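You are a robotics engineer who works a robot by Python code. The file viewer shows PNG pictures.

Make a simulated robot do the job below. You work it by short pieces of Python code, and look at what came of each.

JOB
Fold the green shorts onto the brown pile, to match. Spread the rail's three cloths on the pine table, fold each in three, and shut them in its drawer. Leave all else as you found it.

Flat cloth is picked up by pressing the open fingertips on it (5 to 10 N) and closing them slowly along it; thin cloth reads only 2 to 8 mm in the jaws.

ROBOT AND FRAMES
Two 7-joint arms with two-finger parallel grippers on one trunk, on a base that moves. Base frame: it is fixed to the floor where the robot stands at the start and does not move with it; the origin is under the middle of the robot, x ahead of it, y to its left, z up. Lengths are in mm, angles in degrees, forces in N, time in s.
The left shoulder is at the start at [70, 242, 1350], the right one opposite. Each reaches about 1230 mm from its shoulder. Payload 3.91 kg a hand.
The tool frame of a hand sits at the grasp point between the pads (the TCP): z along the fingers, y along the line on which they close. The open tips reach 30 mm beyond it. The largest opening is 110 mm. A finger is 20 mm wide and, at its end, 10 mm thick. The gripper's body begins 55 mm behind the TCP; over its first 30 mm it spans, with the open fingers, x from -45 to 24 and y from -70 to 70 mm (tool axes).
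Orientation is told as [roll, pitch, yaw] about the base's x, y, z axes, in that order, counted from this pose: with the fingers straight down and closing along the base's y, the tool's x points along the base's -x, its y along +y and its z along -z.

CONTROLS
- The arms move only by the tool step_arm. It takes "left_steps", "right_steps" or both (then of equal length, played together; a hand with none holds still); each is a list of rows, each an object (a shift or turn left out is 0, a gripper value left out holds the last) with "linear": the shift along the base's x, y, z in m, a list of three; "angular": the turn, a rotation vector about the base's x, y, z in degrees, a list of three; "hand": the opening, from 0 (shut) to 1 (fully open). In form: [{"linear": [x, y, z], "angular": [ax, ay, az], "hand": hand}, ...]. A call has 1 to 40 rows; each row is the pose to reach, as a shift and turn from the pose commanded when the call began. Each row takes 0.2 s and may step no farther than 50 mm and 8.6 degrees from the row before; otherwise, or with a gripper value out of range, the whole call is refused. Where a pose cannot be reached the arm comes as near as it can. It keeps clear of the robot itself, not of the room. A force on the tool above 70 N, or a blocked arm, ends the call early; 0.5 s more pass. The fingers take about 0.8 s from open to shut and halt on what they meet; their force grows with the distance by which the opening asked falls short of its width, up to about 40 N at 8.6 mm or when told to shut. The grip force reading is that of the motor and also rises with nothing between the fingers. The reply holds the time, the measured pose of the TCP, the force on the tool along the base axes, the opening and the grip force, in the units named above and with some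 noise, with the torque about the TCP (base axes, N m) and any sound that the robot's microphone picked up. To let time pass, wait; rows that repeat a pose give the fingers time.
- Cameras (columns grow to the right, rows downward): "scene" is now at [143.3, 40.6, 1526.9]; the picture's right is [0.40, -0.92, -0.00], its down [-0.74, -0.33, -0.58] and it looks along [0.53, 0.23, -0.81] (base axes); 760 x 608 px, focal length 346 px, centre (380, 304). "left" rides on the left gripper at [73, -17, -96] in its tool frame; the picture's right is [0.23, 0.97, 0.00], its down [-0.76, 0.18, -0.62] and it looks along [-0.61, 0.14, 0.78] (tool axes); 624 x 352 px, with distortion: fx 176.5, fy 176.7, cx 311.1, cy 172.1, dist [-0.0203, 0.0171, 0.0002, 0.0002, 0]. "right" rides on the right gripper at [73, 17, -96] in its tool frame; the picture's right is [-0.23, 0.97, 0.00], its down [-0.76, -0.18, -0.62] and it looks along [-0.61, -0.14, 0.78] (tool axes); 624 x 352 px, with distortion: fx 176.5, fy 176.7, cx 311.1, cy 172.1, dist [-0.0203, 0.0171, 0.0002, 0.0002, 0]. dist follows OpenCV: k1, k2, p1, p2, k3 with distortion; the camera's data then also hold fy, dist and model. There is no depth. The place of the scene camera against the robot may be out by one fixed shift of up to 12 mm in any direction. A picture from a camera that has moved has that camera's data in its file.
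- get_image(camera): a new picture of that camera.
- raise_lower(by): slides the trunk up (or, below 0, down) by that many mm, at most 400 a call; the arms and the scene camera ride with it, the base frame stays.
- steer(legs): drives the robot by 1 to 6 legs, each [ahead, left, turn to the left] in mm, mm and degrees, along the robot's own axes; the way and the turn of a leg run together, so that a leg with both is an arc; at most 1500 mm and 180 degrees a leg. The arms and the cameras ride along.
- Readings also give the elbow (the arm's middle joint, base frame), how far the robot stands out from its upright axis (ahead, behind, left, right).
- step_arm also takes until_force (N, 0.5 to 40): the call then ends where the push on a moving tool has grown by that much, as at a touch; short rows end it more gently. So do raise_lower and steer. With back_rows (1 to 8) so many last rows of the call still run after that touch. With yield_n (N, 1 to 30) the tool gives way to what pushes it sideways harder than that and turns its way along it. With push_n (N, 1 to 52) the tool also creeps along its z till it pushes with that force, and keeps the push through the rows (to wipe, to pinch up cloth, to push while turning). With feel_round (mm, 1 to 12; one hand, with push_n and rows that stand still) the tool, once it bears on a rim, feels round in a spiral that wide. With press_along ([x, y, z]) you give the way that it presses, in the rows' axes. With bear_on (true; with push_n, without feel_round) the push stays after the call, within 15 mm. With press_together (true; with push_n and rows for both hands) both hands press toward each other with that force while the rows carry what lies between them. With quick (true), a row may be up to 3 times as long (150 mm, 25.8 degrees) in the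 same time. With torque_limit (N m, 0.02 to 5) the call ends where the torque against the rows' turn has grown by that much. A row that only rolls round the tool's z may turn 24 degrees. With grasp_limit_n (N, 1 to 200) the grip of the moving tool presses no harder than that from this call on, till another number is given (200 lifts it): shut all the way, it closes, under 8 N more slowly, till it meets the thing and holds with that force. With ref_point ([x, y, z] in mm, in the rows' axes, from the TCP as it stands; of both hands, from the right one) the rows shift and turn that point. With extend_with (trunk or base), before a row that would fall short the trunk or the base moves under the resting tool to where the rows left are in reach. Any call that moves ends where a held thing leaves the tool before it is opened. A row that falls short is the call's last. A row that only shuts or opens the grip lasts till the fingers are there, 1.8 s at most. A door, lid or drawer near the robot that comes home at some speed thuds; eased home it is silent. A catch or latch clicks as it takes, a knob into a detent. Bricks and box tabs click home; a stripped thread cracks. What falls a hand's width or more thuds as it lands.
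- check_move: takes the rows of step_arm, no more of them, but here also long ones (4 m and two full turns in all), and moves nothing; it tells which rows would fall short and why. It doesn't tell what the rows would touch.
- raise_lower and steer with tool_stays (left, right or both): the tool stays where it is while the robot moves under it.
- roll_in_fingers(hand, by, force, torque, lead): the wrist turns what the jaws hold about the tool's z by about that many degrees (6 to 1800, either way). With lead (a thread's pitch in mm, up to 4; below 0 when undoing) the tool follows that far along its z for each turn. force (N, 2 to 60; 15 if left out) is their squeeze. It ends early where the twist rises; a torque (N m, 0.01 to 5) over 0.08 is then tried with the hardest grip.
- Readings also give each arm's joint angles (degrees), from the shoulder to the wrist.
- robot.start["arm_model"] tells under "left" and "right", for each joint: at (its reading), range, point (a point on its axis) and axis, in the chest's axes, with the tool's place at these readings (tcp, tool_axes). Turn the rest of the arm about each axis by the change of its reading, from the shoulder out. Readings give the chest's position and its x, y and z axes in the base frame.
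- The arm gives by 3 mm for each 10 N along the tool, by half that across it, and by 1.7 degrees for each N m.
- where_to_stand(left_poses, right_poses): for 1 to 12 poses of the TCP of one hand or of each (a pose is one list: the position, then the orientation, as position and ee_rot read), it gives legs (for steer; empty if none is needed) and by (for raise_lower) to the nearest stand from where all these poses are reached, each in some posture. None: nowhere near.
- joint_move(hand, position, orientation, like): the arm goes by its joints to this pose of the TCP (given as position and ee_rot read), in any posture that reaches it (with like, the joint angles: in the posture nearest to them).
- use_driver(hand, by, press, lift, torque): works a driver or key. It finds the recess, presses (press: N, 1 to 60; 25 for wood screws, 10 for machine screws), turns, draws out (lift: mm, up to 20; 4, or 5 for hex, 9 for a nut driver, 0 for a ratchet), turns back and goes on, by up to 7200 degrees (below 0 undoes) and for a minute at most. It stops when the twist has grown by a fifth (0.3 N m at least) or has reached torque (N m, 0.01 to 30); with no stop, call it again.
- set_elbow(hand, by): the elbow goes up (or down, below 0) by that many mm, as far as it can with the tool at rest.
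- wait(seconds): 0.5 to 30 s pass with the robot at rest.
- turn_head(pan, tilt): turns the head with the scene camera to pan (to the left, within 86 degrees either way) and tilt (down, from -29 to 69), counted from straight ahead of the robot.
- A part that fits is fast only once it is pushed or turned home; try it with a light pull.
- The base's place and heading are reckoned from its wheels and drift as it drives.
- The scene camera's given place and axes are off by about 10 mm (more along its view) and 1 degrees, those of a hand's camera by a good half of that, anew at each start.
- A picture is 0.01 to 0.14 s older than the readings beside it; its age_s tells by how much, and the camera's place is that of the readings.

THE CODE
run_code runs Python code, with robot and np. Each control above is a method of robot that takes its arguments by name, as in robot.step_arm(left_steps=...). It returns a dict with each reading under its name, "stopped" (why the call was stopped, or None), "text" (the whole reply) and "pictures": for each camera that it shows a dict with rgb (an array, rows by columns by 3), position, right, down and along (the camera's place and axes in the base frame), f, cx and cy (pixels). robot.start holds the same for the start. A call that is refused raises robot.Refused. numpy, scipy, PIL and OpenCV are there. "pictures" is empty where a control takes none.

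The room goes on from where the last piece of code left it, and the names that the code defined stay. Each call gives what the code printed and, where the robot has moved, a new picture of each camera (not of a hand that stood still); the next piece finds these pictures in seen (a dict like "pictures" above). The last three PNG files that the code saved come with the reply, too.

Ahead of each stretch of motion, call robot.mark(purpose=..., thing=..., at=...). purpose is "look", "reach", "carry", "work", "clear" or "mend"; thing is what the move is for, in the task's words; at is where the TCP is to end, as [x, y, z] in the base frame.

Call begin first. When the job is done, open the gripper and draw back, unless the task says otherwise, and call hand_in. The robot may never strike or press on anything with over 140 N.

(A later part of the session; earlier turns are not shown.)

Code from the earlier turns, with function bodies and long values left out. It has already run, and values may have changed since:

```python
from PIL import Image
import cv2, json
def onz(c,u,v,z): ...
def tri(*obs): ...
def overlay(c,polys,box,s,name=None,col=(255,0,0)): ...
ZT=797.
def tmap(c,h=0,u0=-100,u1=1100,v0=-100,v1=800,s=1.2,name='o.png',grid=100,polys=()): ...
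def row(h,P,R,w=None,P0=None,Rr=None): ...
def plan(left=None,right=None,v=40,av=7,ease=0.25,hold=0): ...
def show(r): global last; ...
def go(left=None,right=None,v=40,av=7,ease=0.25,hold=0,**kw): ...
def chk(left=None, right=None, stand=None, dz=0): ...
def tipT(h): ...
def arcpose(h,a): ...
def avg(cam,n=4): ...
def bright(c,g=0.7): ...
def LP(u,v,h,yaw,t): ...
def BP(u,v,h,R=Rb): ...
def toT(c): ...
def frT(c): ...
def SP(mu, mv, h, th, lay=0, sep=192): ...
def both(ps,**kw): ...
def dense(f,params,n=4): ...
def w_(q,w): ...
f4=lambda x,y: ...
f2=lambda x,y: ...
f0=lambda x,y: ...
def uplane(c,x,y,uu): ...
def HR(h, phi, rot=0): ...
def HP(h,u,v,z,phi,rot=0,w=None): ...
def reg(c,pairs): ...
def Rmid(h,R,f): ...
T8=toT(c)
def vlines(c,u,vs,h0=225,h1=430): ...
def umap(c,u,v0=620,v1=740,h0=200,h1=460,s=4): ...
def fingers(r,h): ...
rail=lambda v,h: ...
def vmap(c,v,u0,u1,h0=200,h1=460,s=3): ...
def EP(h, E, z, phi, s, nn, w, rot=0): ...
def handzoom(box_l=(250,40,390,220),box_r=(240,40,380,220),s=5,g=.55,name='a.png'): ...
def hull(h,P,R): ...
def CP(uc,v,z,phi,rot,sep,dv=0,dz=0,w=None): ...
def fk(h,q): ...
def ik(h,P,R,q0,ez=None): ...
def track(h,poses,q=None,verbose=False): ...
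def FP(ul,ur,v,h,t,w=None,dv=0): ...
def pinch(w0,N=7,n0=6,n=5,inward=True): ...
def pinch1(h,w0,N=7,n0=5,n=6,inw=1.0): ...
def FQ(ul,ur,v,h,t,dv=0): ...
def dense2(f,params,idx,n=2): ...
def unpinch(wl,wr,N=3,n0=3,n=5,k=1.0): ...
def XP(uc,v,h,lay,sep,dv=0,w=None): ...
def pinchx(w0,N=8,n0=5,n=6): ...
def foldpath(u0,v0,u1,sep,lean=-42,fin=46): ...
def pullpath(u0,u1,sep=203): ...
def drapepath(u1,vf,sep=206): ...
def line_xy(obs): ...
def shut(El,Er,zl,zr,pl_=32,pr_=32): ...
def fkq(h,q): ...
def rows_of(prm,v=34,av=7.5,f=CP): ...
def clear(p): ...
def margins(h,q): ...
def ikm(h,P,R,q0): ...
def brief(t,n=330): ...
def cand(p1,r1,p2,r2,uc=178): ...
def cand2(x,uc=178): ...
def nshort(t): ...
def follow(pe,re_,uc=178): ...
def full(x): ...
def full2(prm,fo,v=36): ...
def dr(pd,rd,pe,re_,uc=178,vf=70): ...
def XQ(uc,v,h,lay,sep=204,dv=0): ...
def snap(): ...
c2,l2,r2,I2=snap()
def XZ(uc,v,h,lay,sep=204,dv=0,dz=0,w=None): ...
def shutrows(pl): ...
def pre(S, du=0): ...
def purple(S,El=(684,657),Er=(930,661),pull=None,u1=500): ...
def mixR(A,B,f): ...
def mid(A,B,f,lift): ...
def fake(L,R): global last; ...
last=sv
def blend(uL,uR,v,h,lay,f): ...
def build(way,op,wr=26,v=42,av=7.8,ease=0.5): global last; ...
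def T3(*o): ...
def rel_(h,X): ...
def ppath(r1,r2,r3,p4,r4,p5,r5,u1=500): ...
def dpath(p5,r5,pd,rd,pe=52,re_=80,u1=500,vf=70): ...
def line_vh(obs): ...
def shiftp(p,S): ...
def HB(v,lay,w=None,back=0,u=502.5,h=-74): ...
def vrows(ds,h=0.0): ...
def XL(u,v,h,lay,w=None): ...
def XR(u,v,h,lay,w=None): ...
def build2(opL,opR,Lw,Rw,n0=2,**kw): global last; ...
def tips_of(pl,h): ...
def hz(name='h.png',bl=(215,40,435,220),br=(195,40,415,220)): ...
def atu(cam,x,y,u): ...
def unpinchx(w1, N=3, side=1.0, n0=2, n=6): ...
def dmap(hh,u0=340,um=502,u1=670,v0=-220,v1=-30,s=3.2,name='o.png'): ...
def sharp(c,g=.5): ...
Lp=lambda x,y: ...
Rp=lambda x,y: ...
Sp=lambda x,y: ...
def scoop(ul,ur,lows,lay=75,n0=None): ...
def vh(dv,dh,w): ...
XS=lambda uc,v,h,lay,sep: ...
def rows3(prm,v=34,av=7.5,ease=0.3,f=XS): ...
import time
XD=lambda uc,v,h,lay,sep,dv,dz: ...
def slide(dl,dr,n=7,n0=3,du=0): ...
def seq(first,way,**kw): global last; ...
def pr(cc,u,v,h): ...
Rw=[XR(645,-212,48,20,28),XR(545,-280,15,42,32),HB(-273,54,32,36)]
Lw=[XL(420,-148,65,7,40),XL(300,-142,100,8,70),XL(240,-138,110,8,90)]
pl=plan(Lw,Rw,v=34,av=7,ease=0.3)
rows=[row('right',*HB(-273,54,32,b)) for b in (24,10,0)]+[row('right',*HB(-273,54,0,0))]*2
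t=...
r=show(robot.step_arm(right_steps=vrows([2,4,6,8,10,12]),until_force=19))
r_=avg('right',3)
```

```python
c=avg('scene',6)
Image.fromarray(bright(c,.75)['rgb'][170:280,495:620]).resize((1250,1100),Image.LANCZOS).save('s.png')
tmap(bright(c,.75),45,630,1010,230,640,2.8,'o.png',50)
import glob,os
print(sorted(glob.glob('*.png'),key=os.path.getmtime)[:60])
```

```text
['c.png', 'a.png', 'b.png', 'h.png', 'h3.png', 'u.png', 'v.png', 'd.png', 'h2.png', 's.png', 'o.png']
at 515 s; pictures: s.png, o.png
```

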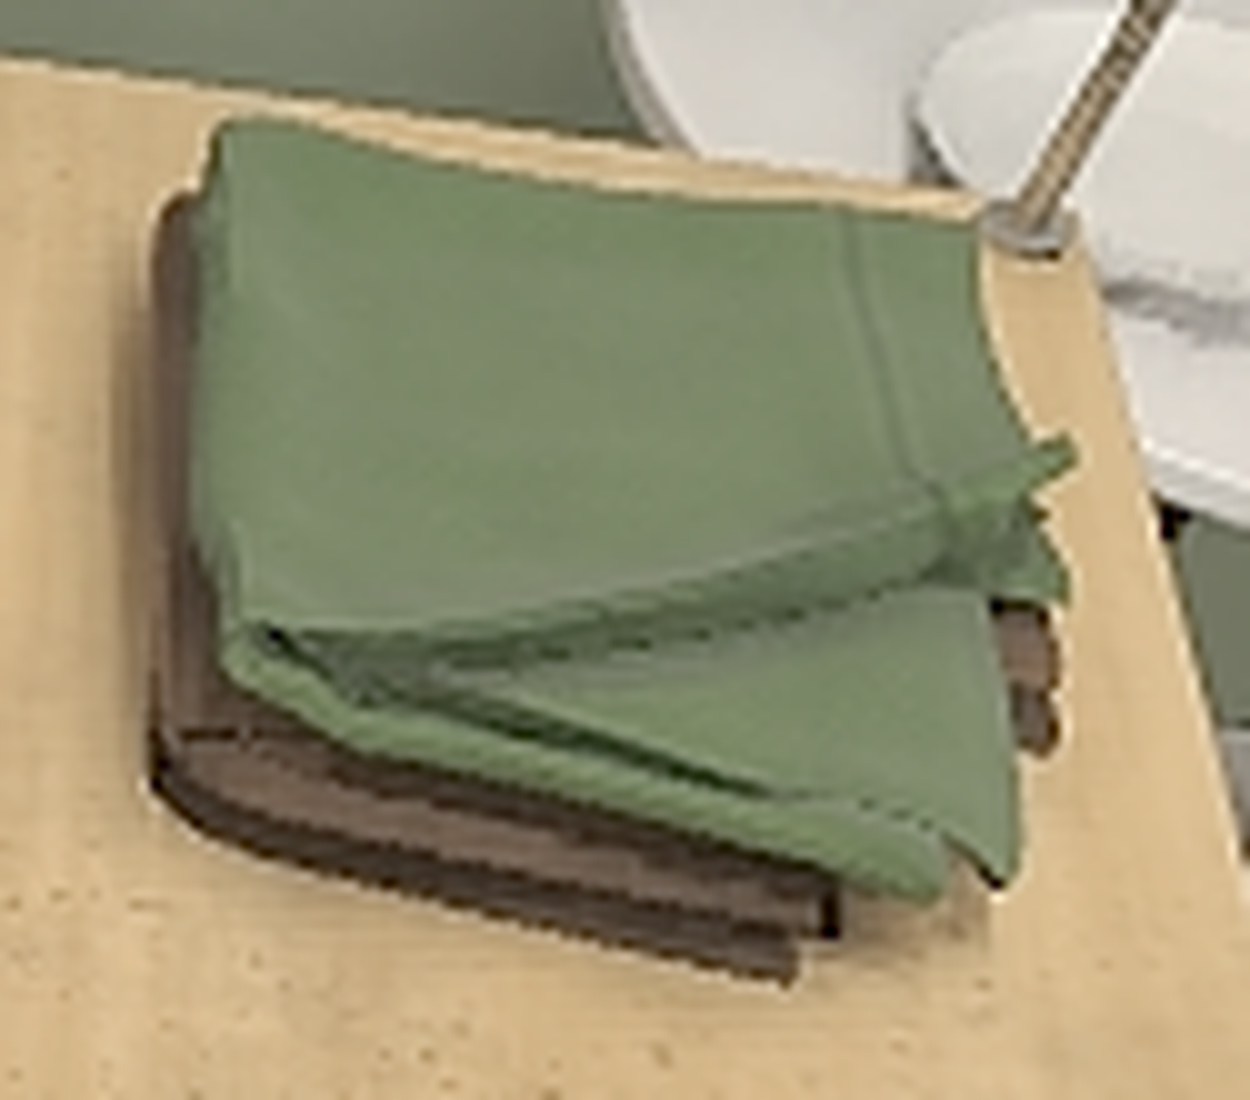

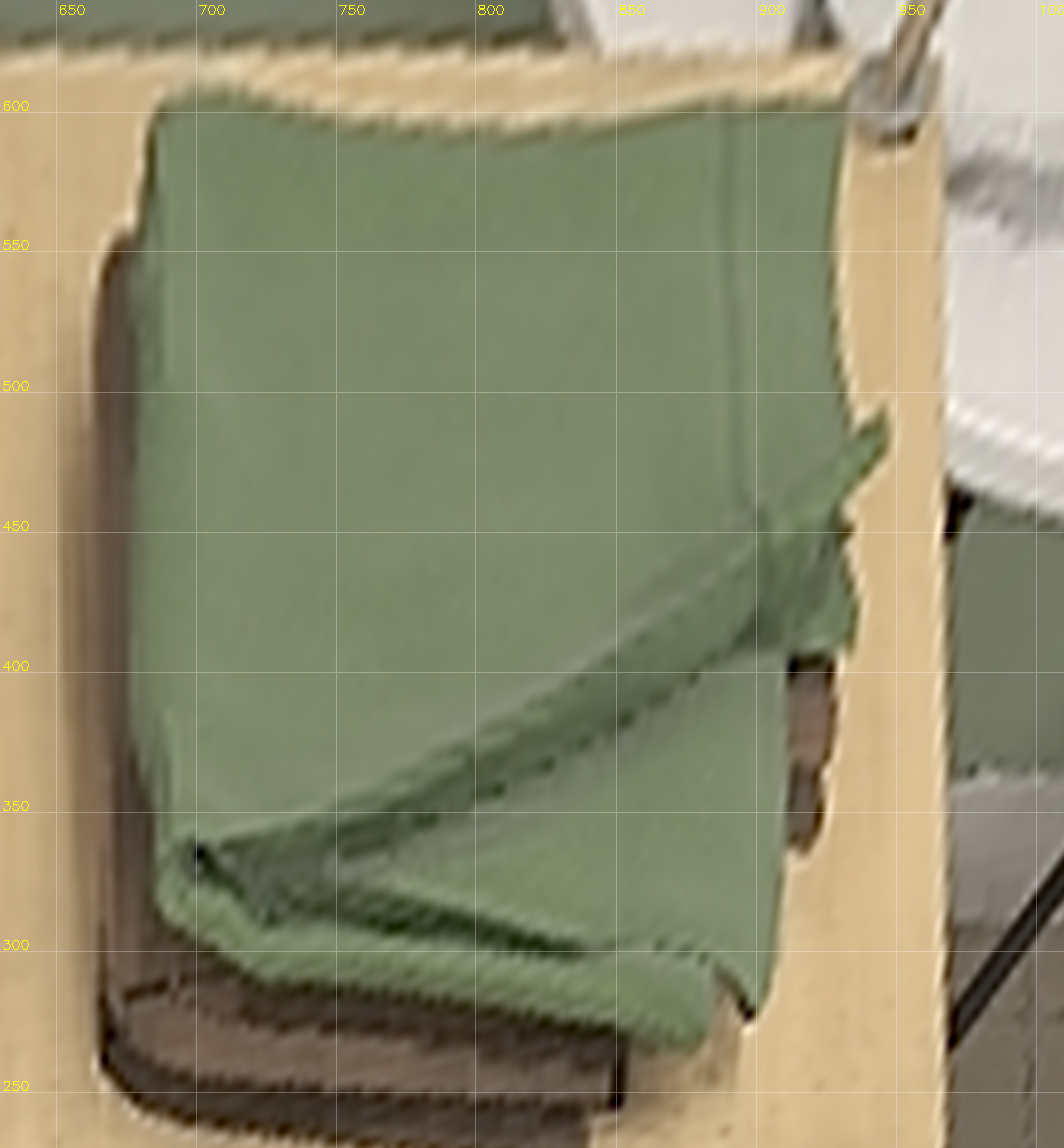

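```python
s0=robot.start['pictures']['scene'];Image.fromarray(s0['rgb']).resize((1520,1216),Image.LANCZOS).save('s0.png')
cands=[k for k,v in globals().items() if isinstance(v,dict) and 'rgb' in v]
print(cands)
```

```text
['c', 'S0', 'L0', 'R0', 'S1', 'S2', 'L2', 'R2', 'r2', 'cl', 'cr', 'S3', 'R3', 'l', 'r_', 'S4', 'T2', 'TR3', 'T4', 'TR4', 'T5', 'T6', 'T0', 'T7', 'T8', 'TL8', 'TR8', 'cam', 'c2', 'l2', 'cc', 's0']
at 515 s; pictures: s0.png
```

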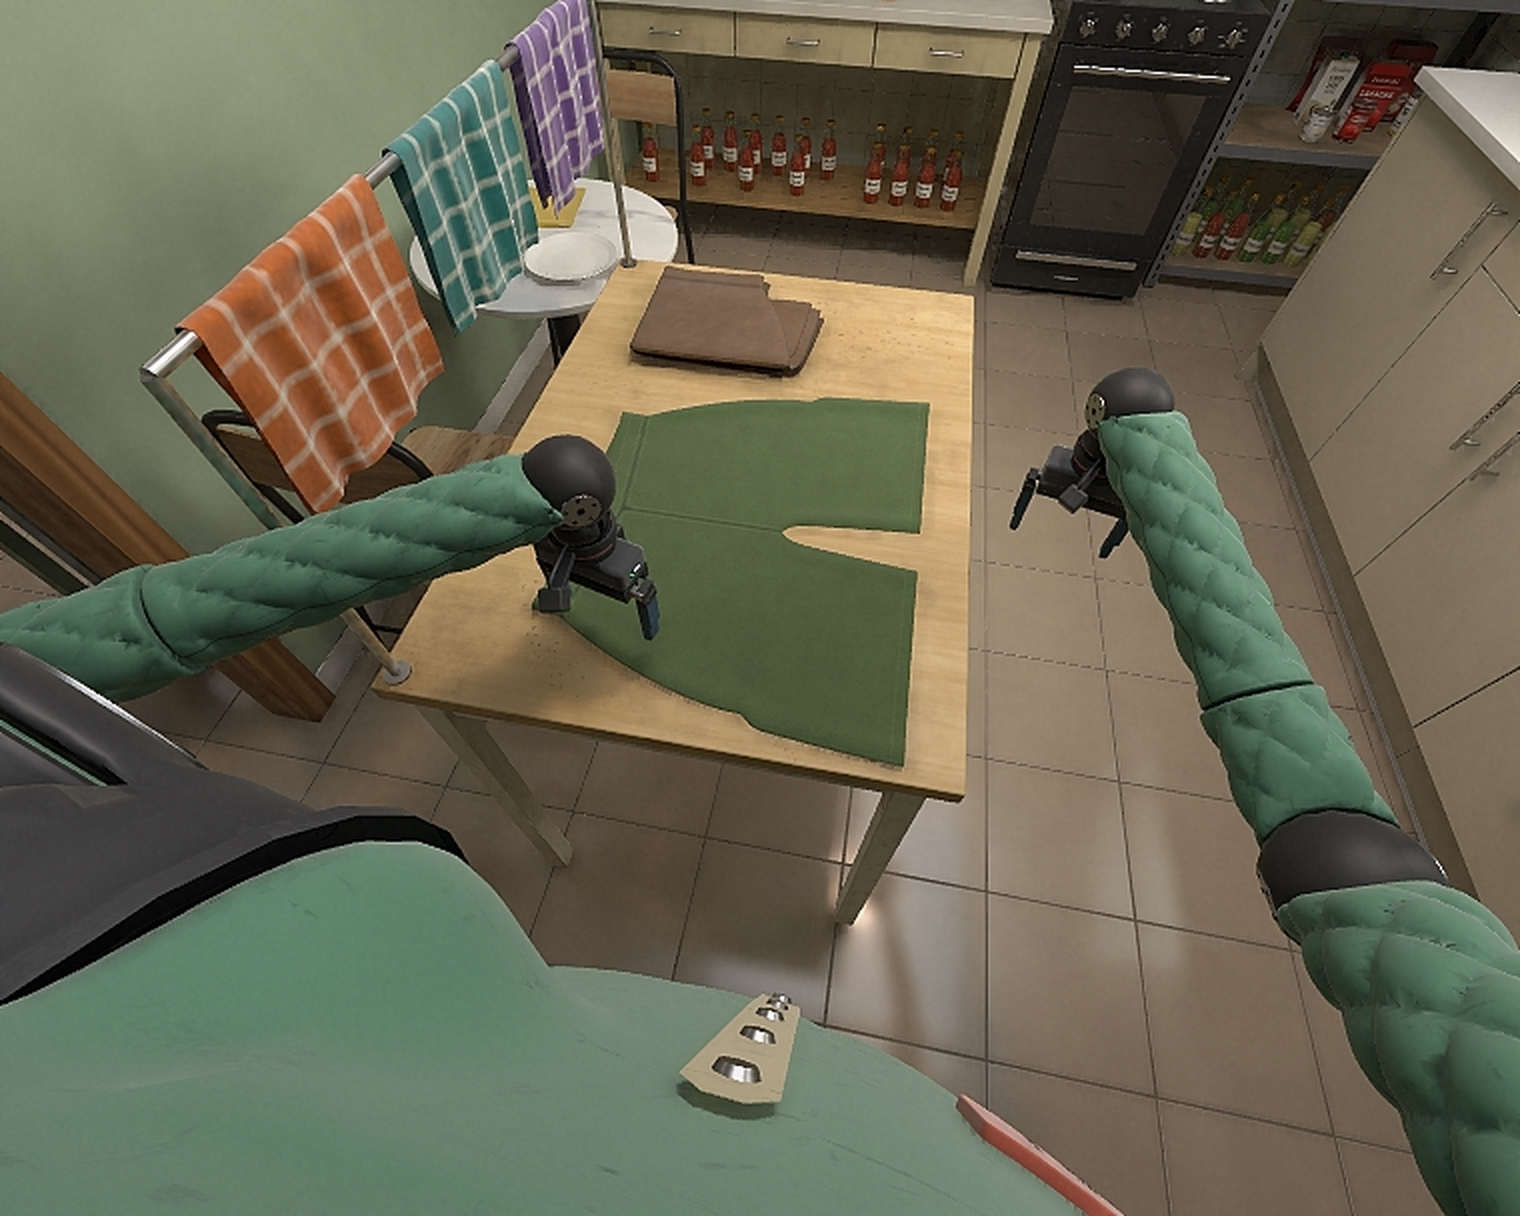

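```python
ims=[]
for k in ('T7','T8','TL8','TR8','l2','c2'):
    im=globals()[k]['rgb'];print(k,im.shape,np.round(globals()[k]['position']))
    ims.append(np.array(Image.fromarray(im).resize((624,int(624*im.shape[0]/im.shape[1])))))
H=max(i.shape[0] for i in ims);ims=[np.pad(i,((0,H-i.shape[0]),(0,0),(0,0))) for i in ims]
Image.fromarray(np.vstack([np.hstack(ims[:3]),np.hstack(ims[3:])])).save('s1.png')
a=onz(s0,311,206,ZT);b=onz(s0,267.5,302.5,ZT);print('waist',np.linalg.norm(a-b))
a=onz(s0,333,133.5,ZT+30);b=onz(s0,383,137,ZT+30);print('brown waist',np.linalg.norm(a-b))
```

```text
T7 (608, 760, 3) [ 375. -223.  734.]
T8 (608, 760, 3) [ 372. -220.  735.]
TL8 (352, 624, 3) [255. 548. 278.]
TR8 (352, 624, 3) [734. 553. 276.]
l2 (352, 624, 3) [ 433.    9. 1200.]
c2 (608, 760, 3) [ 862. -158. 1533.]
waist 393.80475672466537
brown waist 193.91044577520654
at 515 s; pictures: s1.png
```

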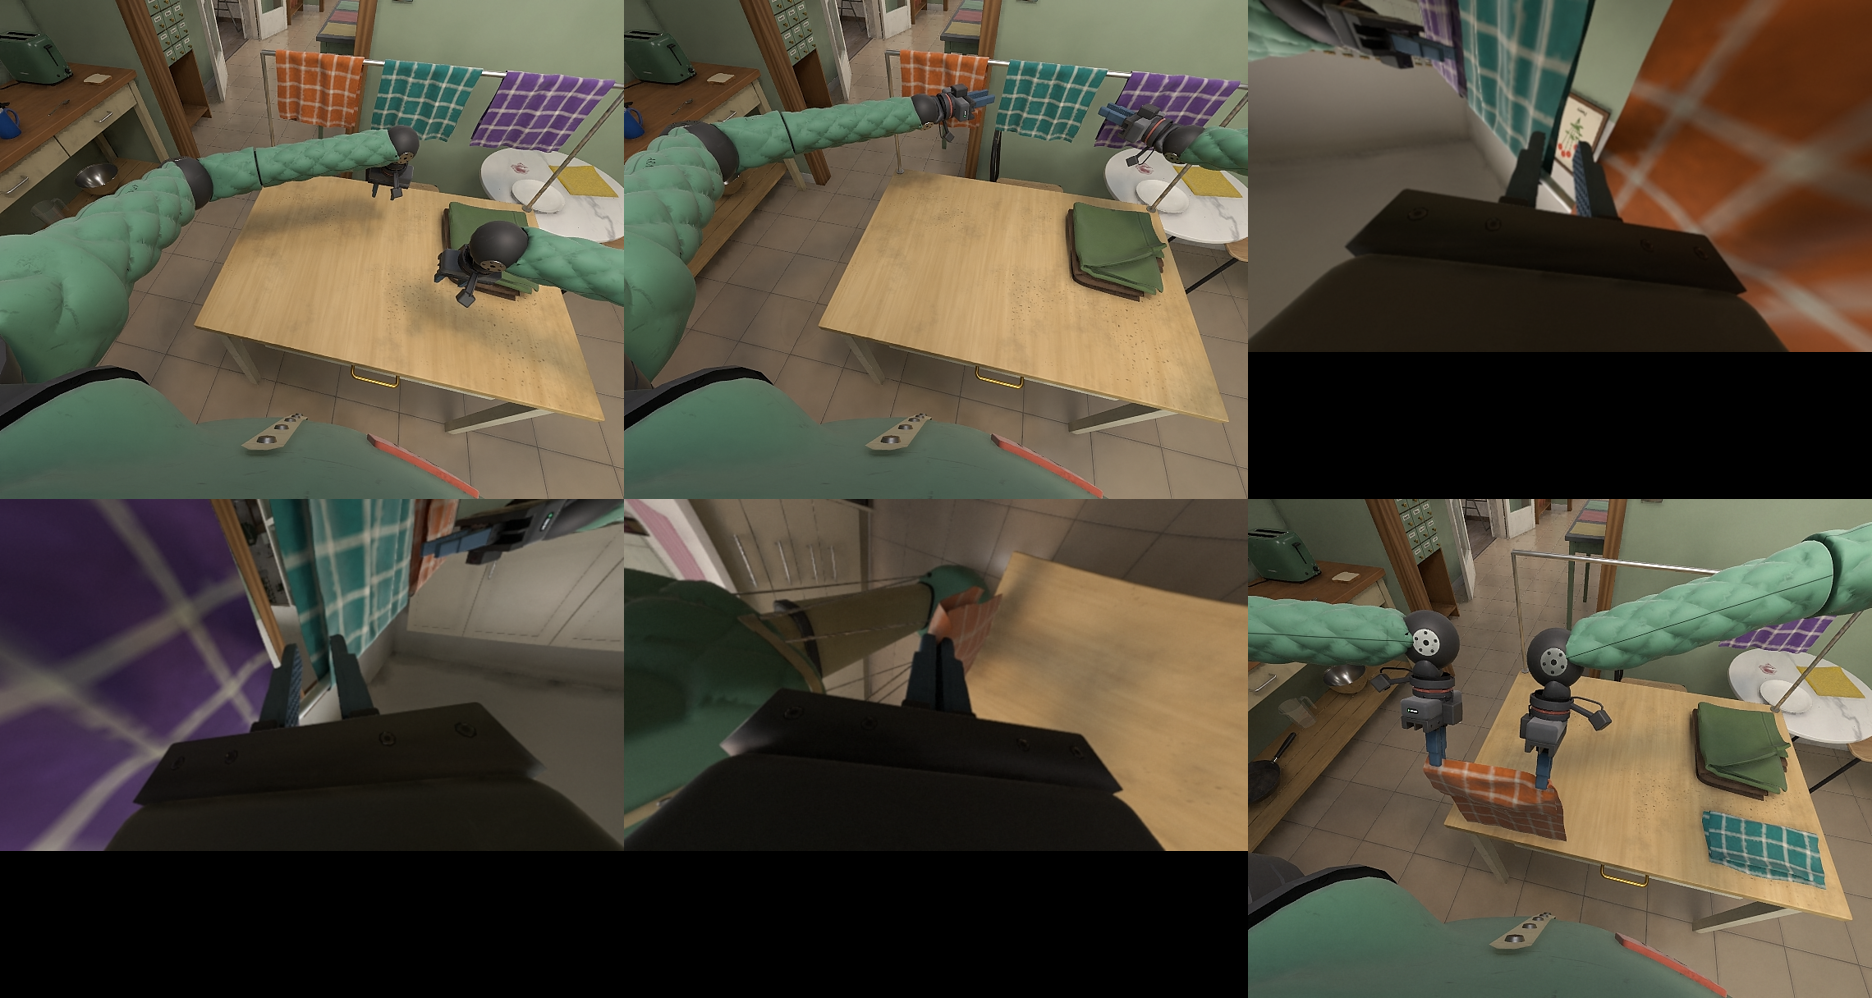

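```python
Image.fromarray(np.hstack([overlay(bright(T8,.7),[],(590,260,680,350),8),overlay(bright(c2,.7),[],(590,260,680,350),8)])).save('s1.png')
Image.fromarray(overlay(bright(c,.7),[],(540,180,630,270),8)).save('s2.png')
```

```text
at 515 s; pictures: s1.png, s2.png
```

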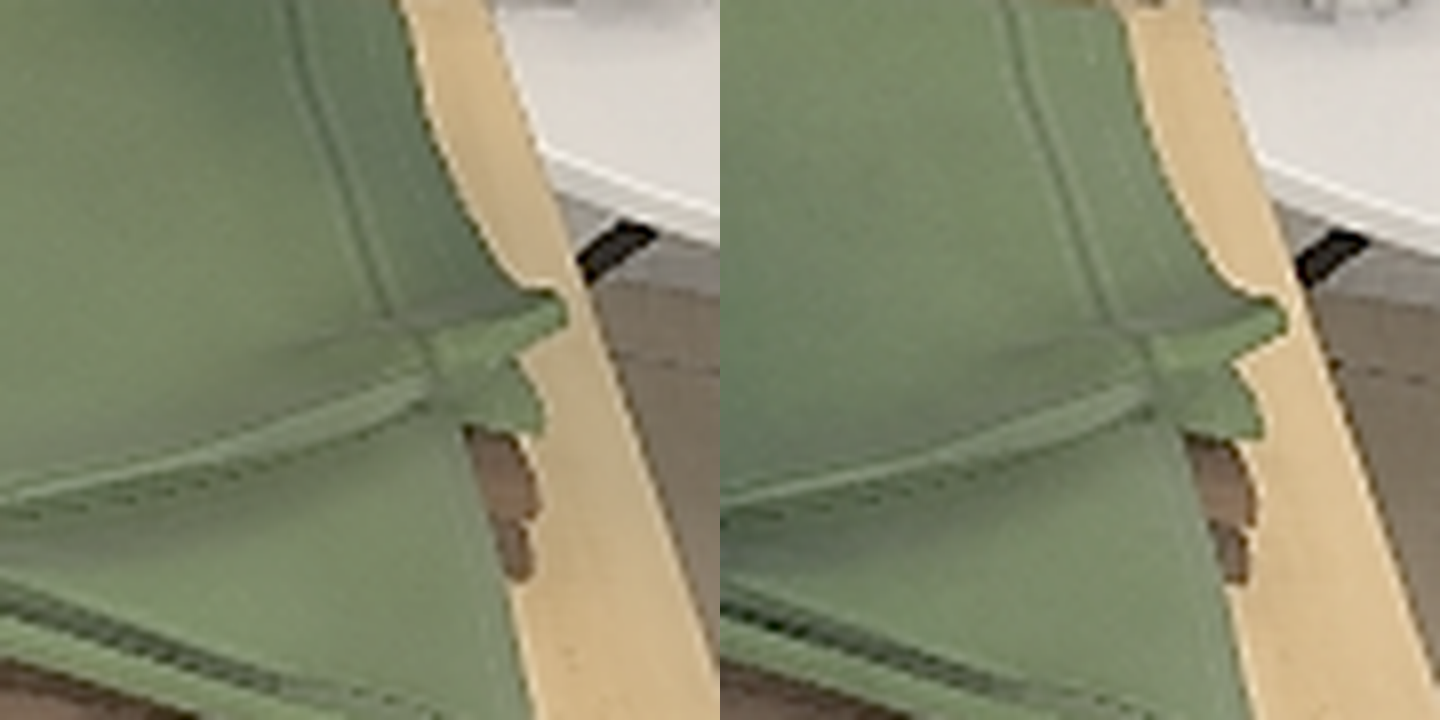

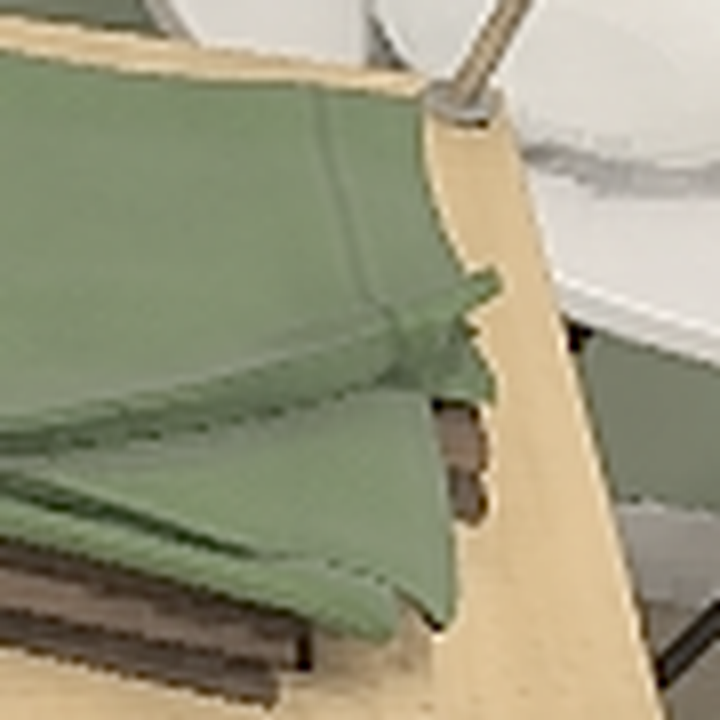

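```python
ct=toT(c)
for nm,a,b in (('tip',(560,297),(493,272)),('seam/edge',(425,340),(392,312)),('lower corner',(540,435),(492,400)),('seam mid',(330,150),(340,210))):
    print(nm,tri((T8,590+a[0]/8,260+a[1]/8),(ct,540+b[0]/8,180+b[1]/8)))
```

```text
tip (array([918.2, 427.5,  86.5]), [0.5, 0.5])
seam/edge (array([889.1, 418.1,  69.1]), [0.2, 0.2])
lower corner (array([938. , 414.1,  40.2]), [0.2, 0.2])
seam mid (array([895.8, 522. ,  41.3]), [1.4, 1.4])
at 515 s; pictures: none, as the robot has not moved
```

```python
for q in [(908,470,112,28),(908,468,62,28),(908,395,52,28),(908,380,110,28)]:
    print(q,brief(chk(None,[XR(*q)]),300))
Rw=[HB(-17.5,54,32,38),XR(515,-62,-25,50,32),XR(570,-45,65,42,24),XR(760,200,150,32,8),XR(885,410,150,28,0),XR(908,470,112,28,0)]
op=HB(-17.5,54,32,0)
sv=last
p0=None
f=dict(last);f['right_grip_width']=32;last=f
try: p0=plan(None,Rw,v=40,av=7,ease=0.3)
finally: last=sv
pl={'right_steps':[{'linear':[0,0,0],'hand':32/110}]*2+p0['right_steps']}
print(len(pl['right_steps']),tips_of(pl,'right'));t=robot.check_move(**pl)['text'];print(brief(t,600))
```

```text
(908, 470, 112, 28) every row is in reach
(908, 468, 62, 28) every row is in reach
(908, 395, 52, 28) every row is in reach
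(908, 380, 110, 28) every row is in reach
28 [[502.0, -5.0, -84.0], [502.0, -5.0, -84.0], [501.0, -24.0, -71.0], [504.0, -41.0, -56.0], [510.0, -57.0, -37.0], [520.0, -63.0, -16.0], [533.0, -62.0, 10.0], [549.0, -56.0, 38.0], [566.0, -47.0, 61.0], [583.0, -35.0, 76.0], [603.0, -17.0, 91.0], [626.0, 9.0, 106.0], [650.0, 40.0, 119.0], [676.0, 75.0, 131.0], [702.0, 113.0, 140.0], [727.0, 150.0, 147.0], [751.0, 186.0, 150.0], [773.0, 219.0, 150.0], [795.0, 252.0, 150.0], [815.0, 284.0, 150.0], [834.0, 314.0, 150.0], [851.0, 342.0, 150.0], [865.0, 368.0, 150.0], [877.0, 392.0, 150.0], [886.0, 414.0, 150.0], [895.0, 433.0, 142.0], [902.0, 452.0, 127.0], [908.0, 470.0, 112.0]]
every row is in reach
at 515 s; pictures: scene
```

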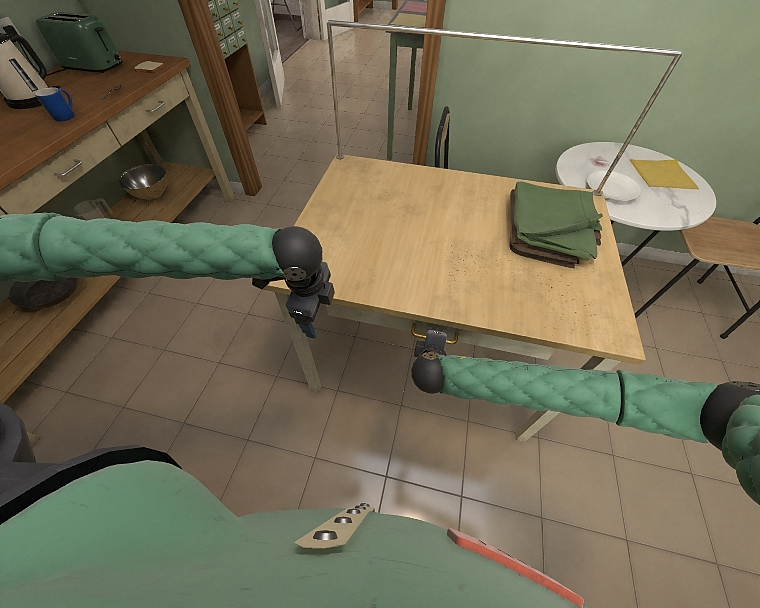

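```python
robot.mark(purpose='clear',thing="the pine table's drawer",at=[float(x) for x in Rw[1][0]])
robot.mark(purpose='mend',thing='green shorts',at=[float(x) for x in Rw[-1][0]])
r=show(robot.step_arm(**pl));time.sleep(.3);print(tipT('right'))
r_=avg('right',3);Image.fromarray(overlay(bright(r_,.6),[],(200,20,470,230),5)).save('h2.png')
Image.fromarray(umap(bright(r_,.6),918,330,560,10,130,6)).save('u.png')
```

```text
t 521.8 stopped: None
  left T [ 240.4 -141.7  140.3] rot [ 8.2 -0.1 -0.2] F [0.0, -0.2, 0.6] w 89.6 g 0.0 elb [-214. -373.  414.] q [ 59.  64. -85. 134.  55. -80. -18.]
  right T [908.9 460.  137.4] rot [ -27.9   -0.3 -180.1] F [0.1, 0.1, -0.7] w 0.0 g 27.5 elb [ 959. -129.  415.] q [ 73.  28. -80.  38.  74. -51. -78.]
  base [1125.9, -543.7, 108.2] chest z 1348.9 out [1160.0, 270.0, 790.0, 540.0] ["right joints allow a turn about the tool's z of: [250.0, -90.0]"]
[908.8 474.1 110.8]
at 522 s; pictures: scene, right, h2.png, u.png
```

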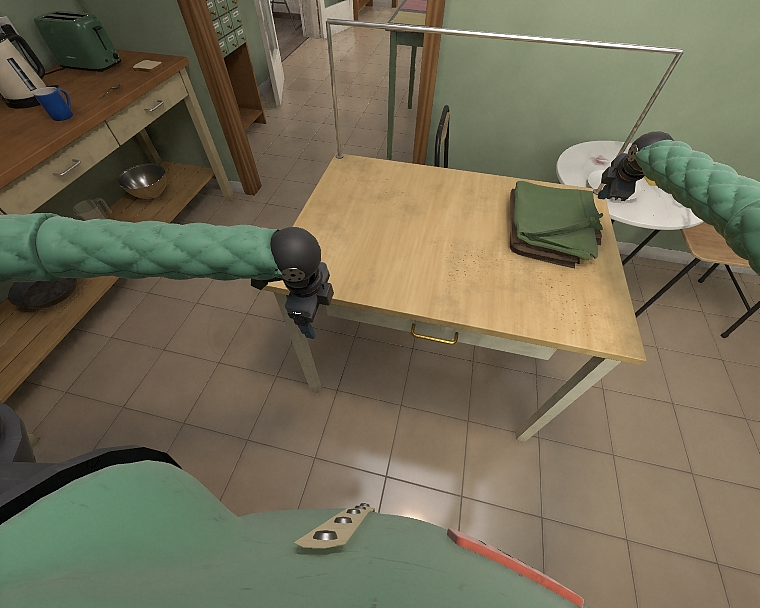

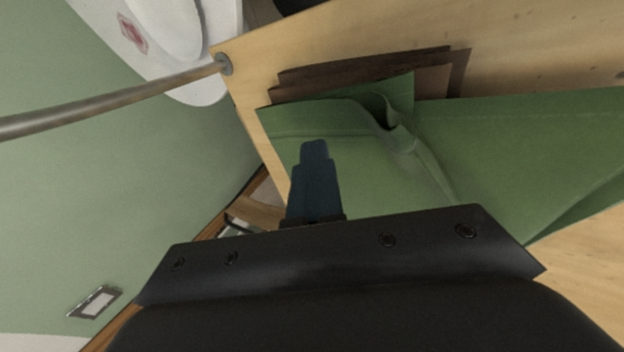

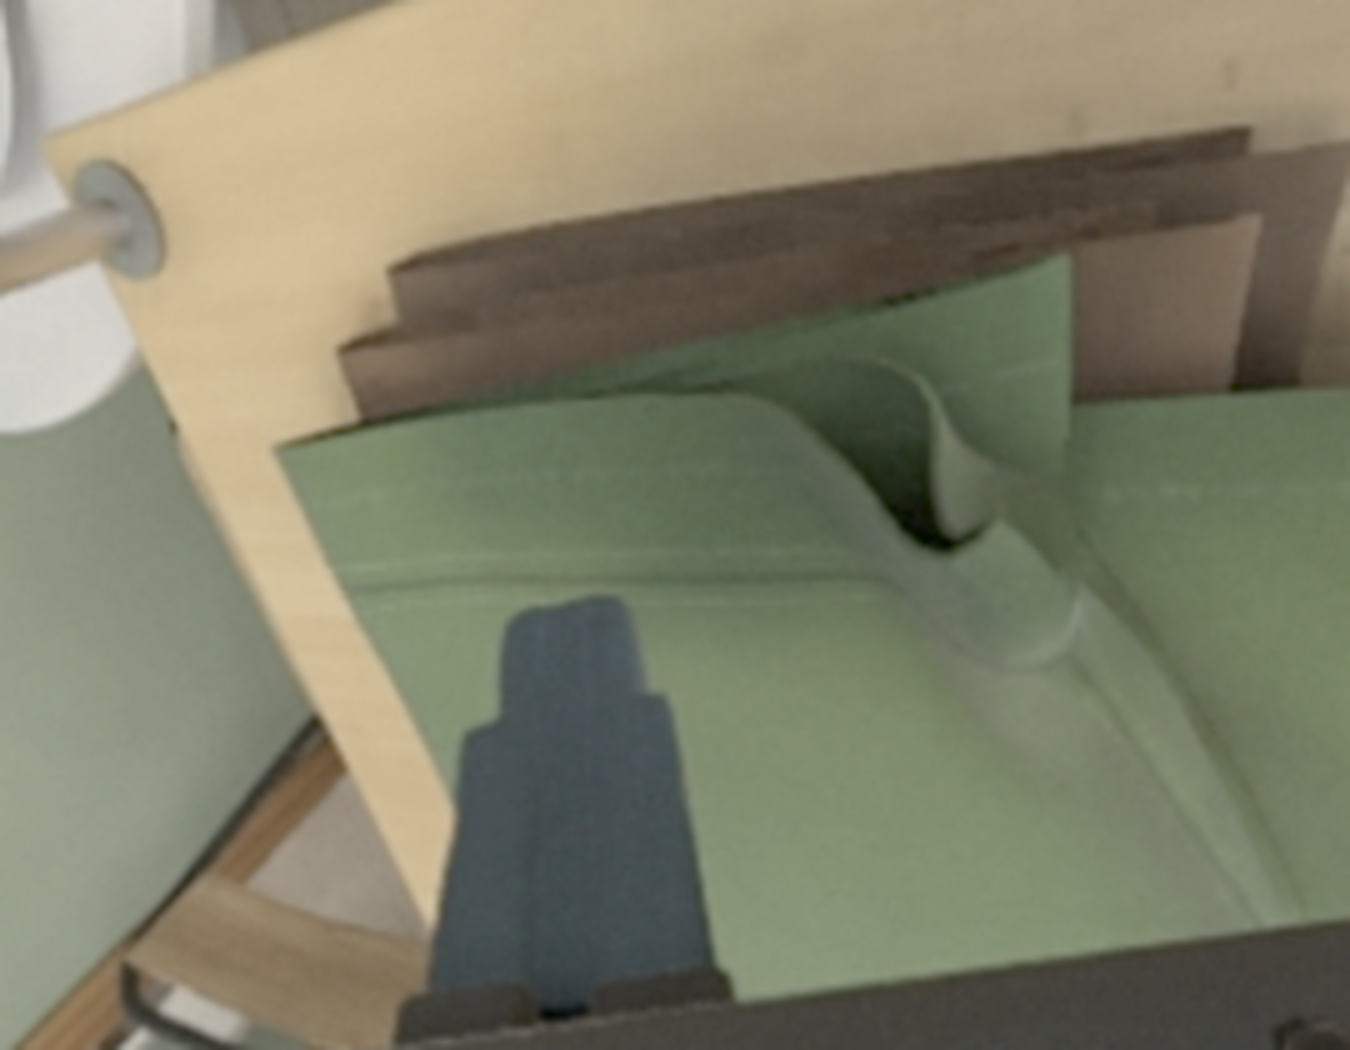

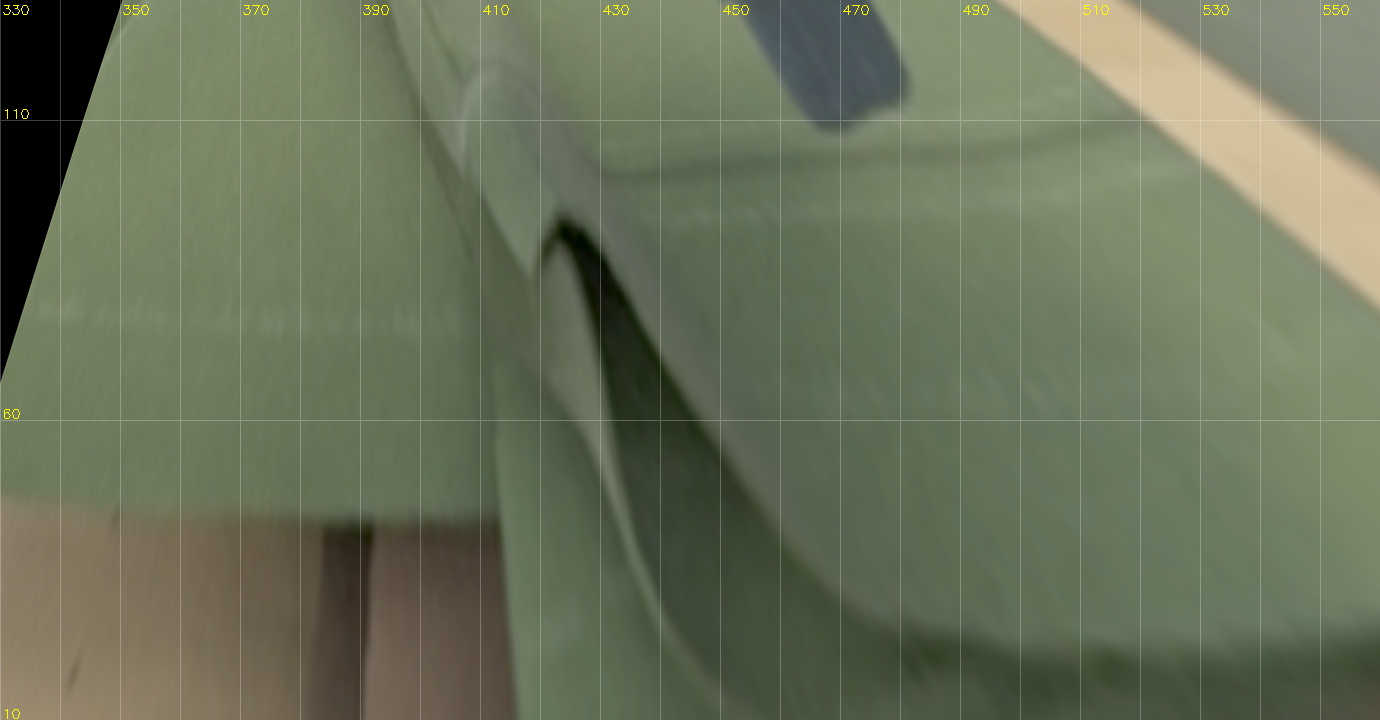

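```python
Rw=[XR(907,466,80,28,0),XR(907,438,64,28,0),XR(907,412,55,28,0)]
robot.mark(purpose='mend',thing='green shorts',at=[float(x) for x in Rw[-1][0]])
r=go(None,Rw,v=14);print(tipT('right'))
r_=avg('right',3);Image.fromarray(overlay(bright(r_,.6),[],(180,20,450,230),5)).save('h2.png')
```

```text
t 524.2 stopped: None
  left T [ 240.9 -142.1  140.6] rot [ 8.2 -0.1 -0.2] F [0.4, 0.1, 0.7] w 89.6 g 0.1 elb [-214. -373.  413.] q [ 59.  64. -85. 134.  56. -80. -18.]
  right T [907.1 397.2  82.4] rot [ -28.1    0.3 -180.1] F [0.1, 0.1, -0.7] w 0.0 g 27.7 elb [1021. -171.  392.] q [ 69.  36. -84.  53.  68. -49. -66.]
  base [1125.9, -543.7, 108.2] chest z 1348.6 out [1100.0, 270.0, 790.0, 610.0] ["right joints allow a turn about the tool's z of: [250.0, -100.0]"]
[907.2 411.4  55.9]
at 524 s; pictures: scene, right, h2.png
```

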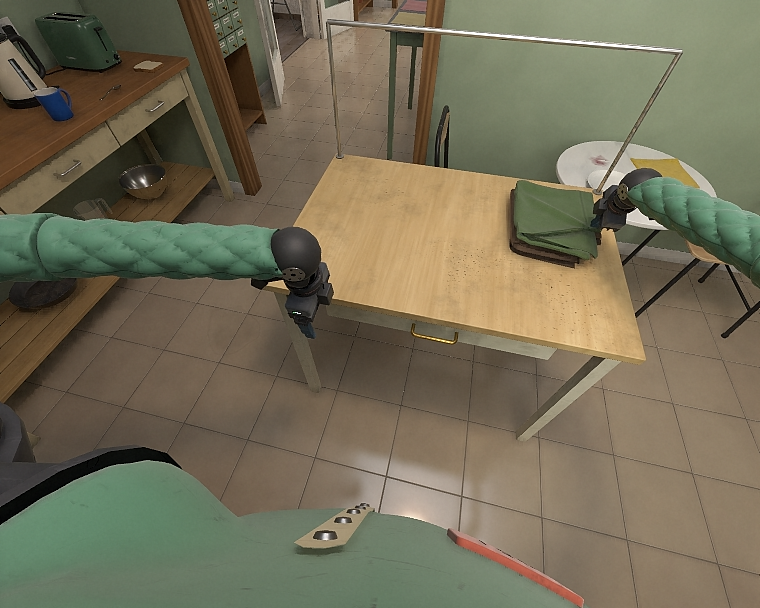

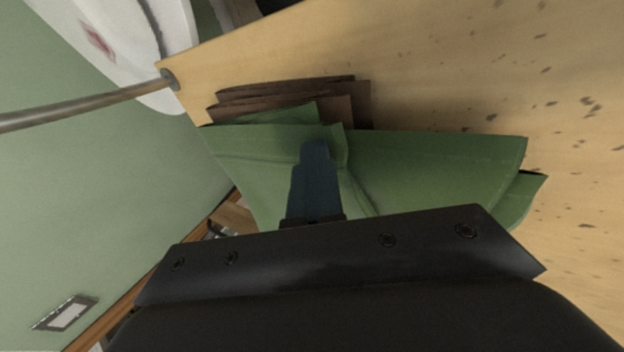

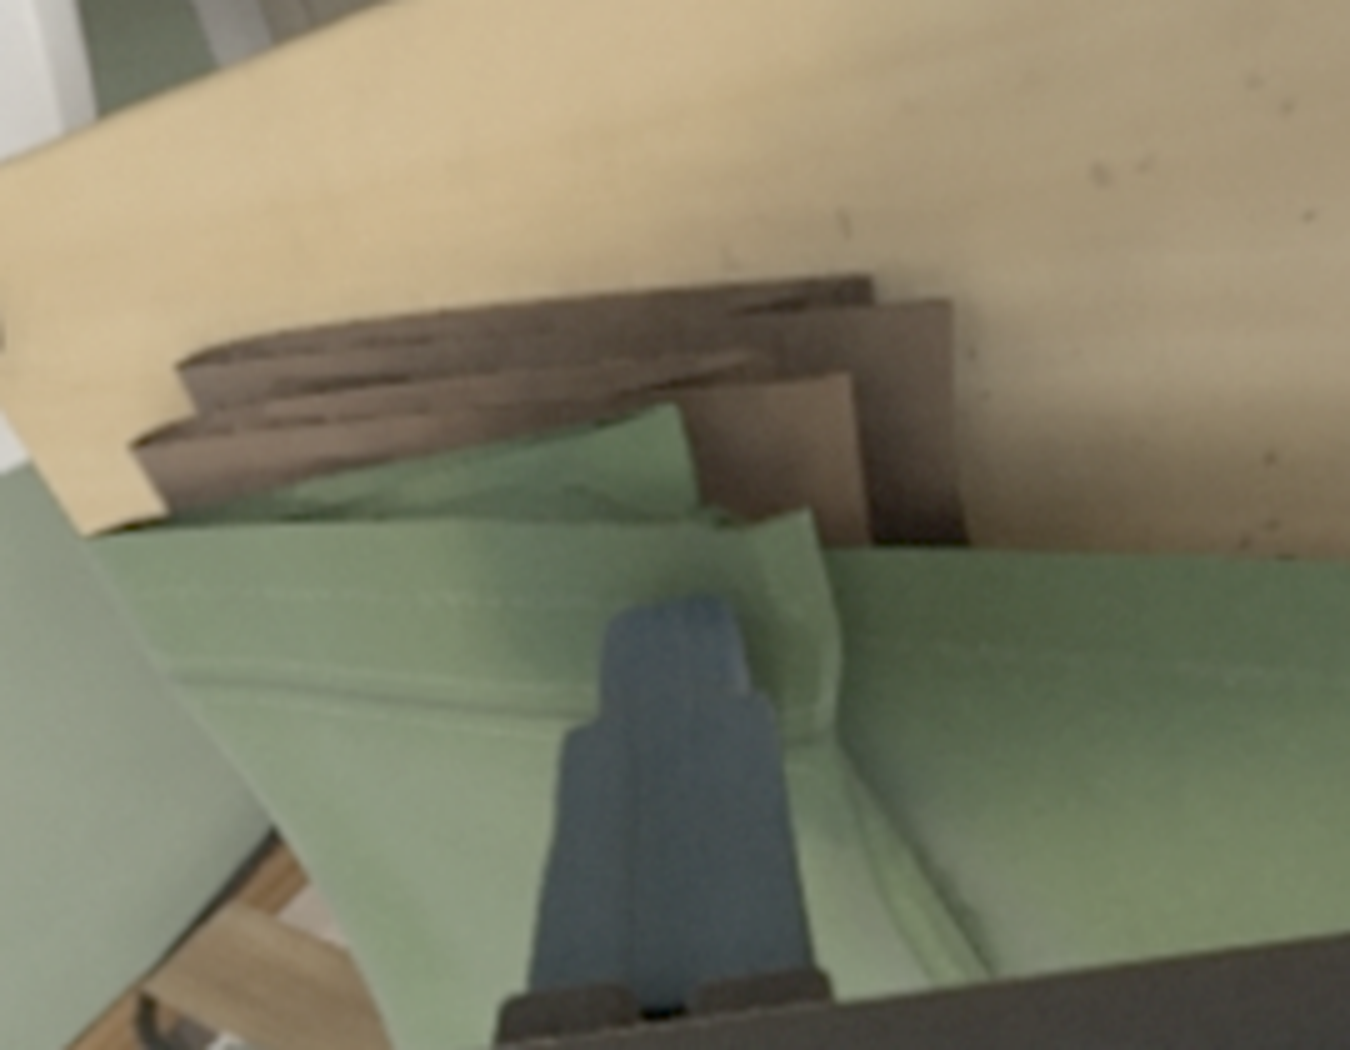

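```python
r=show(robot.step_arm(right_steps=[{'linear':[0,0,0],'hand':0.0}]*6,push_n=5,press_along=[0,0,-1]));print(tipT('right'))
t=tipT('right')
Rw=[XR(907,t[1]-3,85,28,0),XR(905,t[1]-25,125,28,20)]
robot.mark(purpose='clear',thing='green shorts',at=[float(x) for x in Rw[-1][0]])
r=go(None,Rw,v=22);time.sleep(1.5)
r_=avg('right',3);Image.fromarray(overlay(bright(r_,.6),[],(150,20,420,230),5)).save('h2.png')
Image.fromarray(umap(bright(r_,.6),918,330,560,10,130,6)).save('u.png')
c=avg('scene',4);Image.fromarray(bright(c,.75)['rgb'][170:280,495:620]).resize((1250,1100),Image.LANCZOS).save('s.png')
```

```text
t 525.8 stopped: None
  left T [ 240.6 -142.4  140.7] rot [ 8.2 -0.1 -0.1] F [0.4, 0.1, 0.7] w 89.6 g 0.0 elb [-214. -373.  413.] q [ 59.  64. -85. 133.  56. -80. -18.]
  right T [906.2 397.4  72.4] rot [ -28.2    0.2 -180.1] F [0.2, 0.8, 3.4] w 0.0 g 28.4 elb [1016. -170.  386.] q [ 68.  35. -83.  52.  68. -48. -67.]
  base [1125.9, -543.7, 108.2] chest z 1348.8 out [1100.0, 270.0, 790.0, 600.0] ["right joints allow a turn about the tool's z of: [250.0, -100.0]"]
[906.3 411.6  45.9]
t 527.2 stopped: None
  left T [ 241.1 -142.5  140.7] rot [ 8.2 -0.1 -0.1] F [0.2, -0.2, 0.6] w 89.6 g 0.1 elb [-214. -373.  414.] q [ 59.  63. -86. 133.  55. -80. -18.]
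  right T [905.  372.1 149.4] rot [ -28.     0.  -180.2] F [0.1, 0.2, -1.2] w 19.8 g 0.0 elb [1065. -192.  424.] q [ 72.  41. -83.  64.  66. -54. -61.]
  base [1125.9, -543.7, 108.2] chest z 1349.8 out [1080.0, 270.0, 790.0, 650.0] ["right joints allow a turn about the tool's z of: [300.0, -110.0]"]
at 527 s; pictures: scene, right, h2.png, u.png, s.png
```

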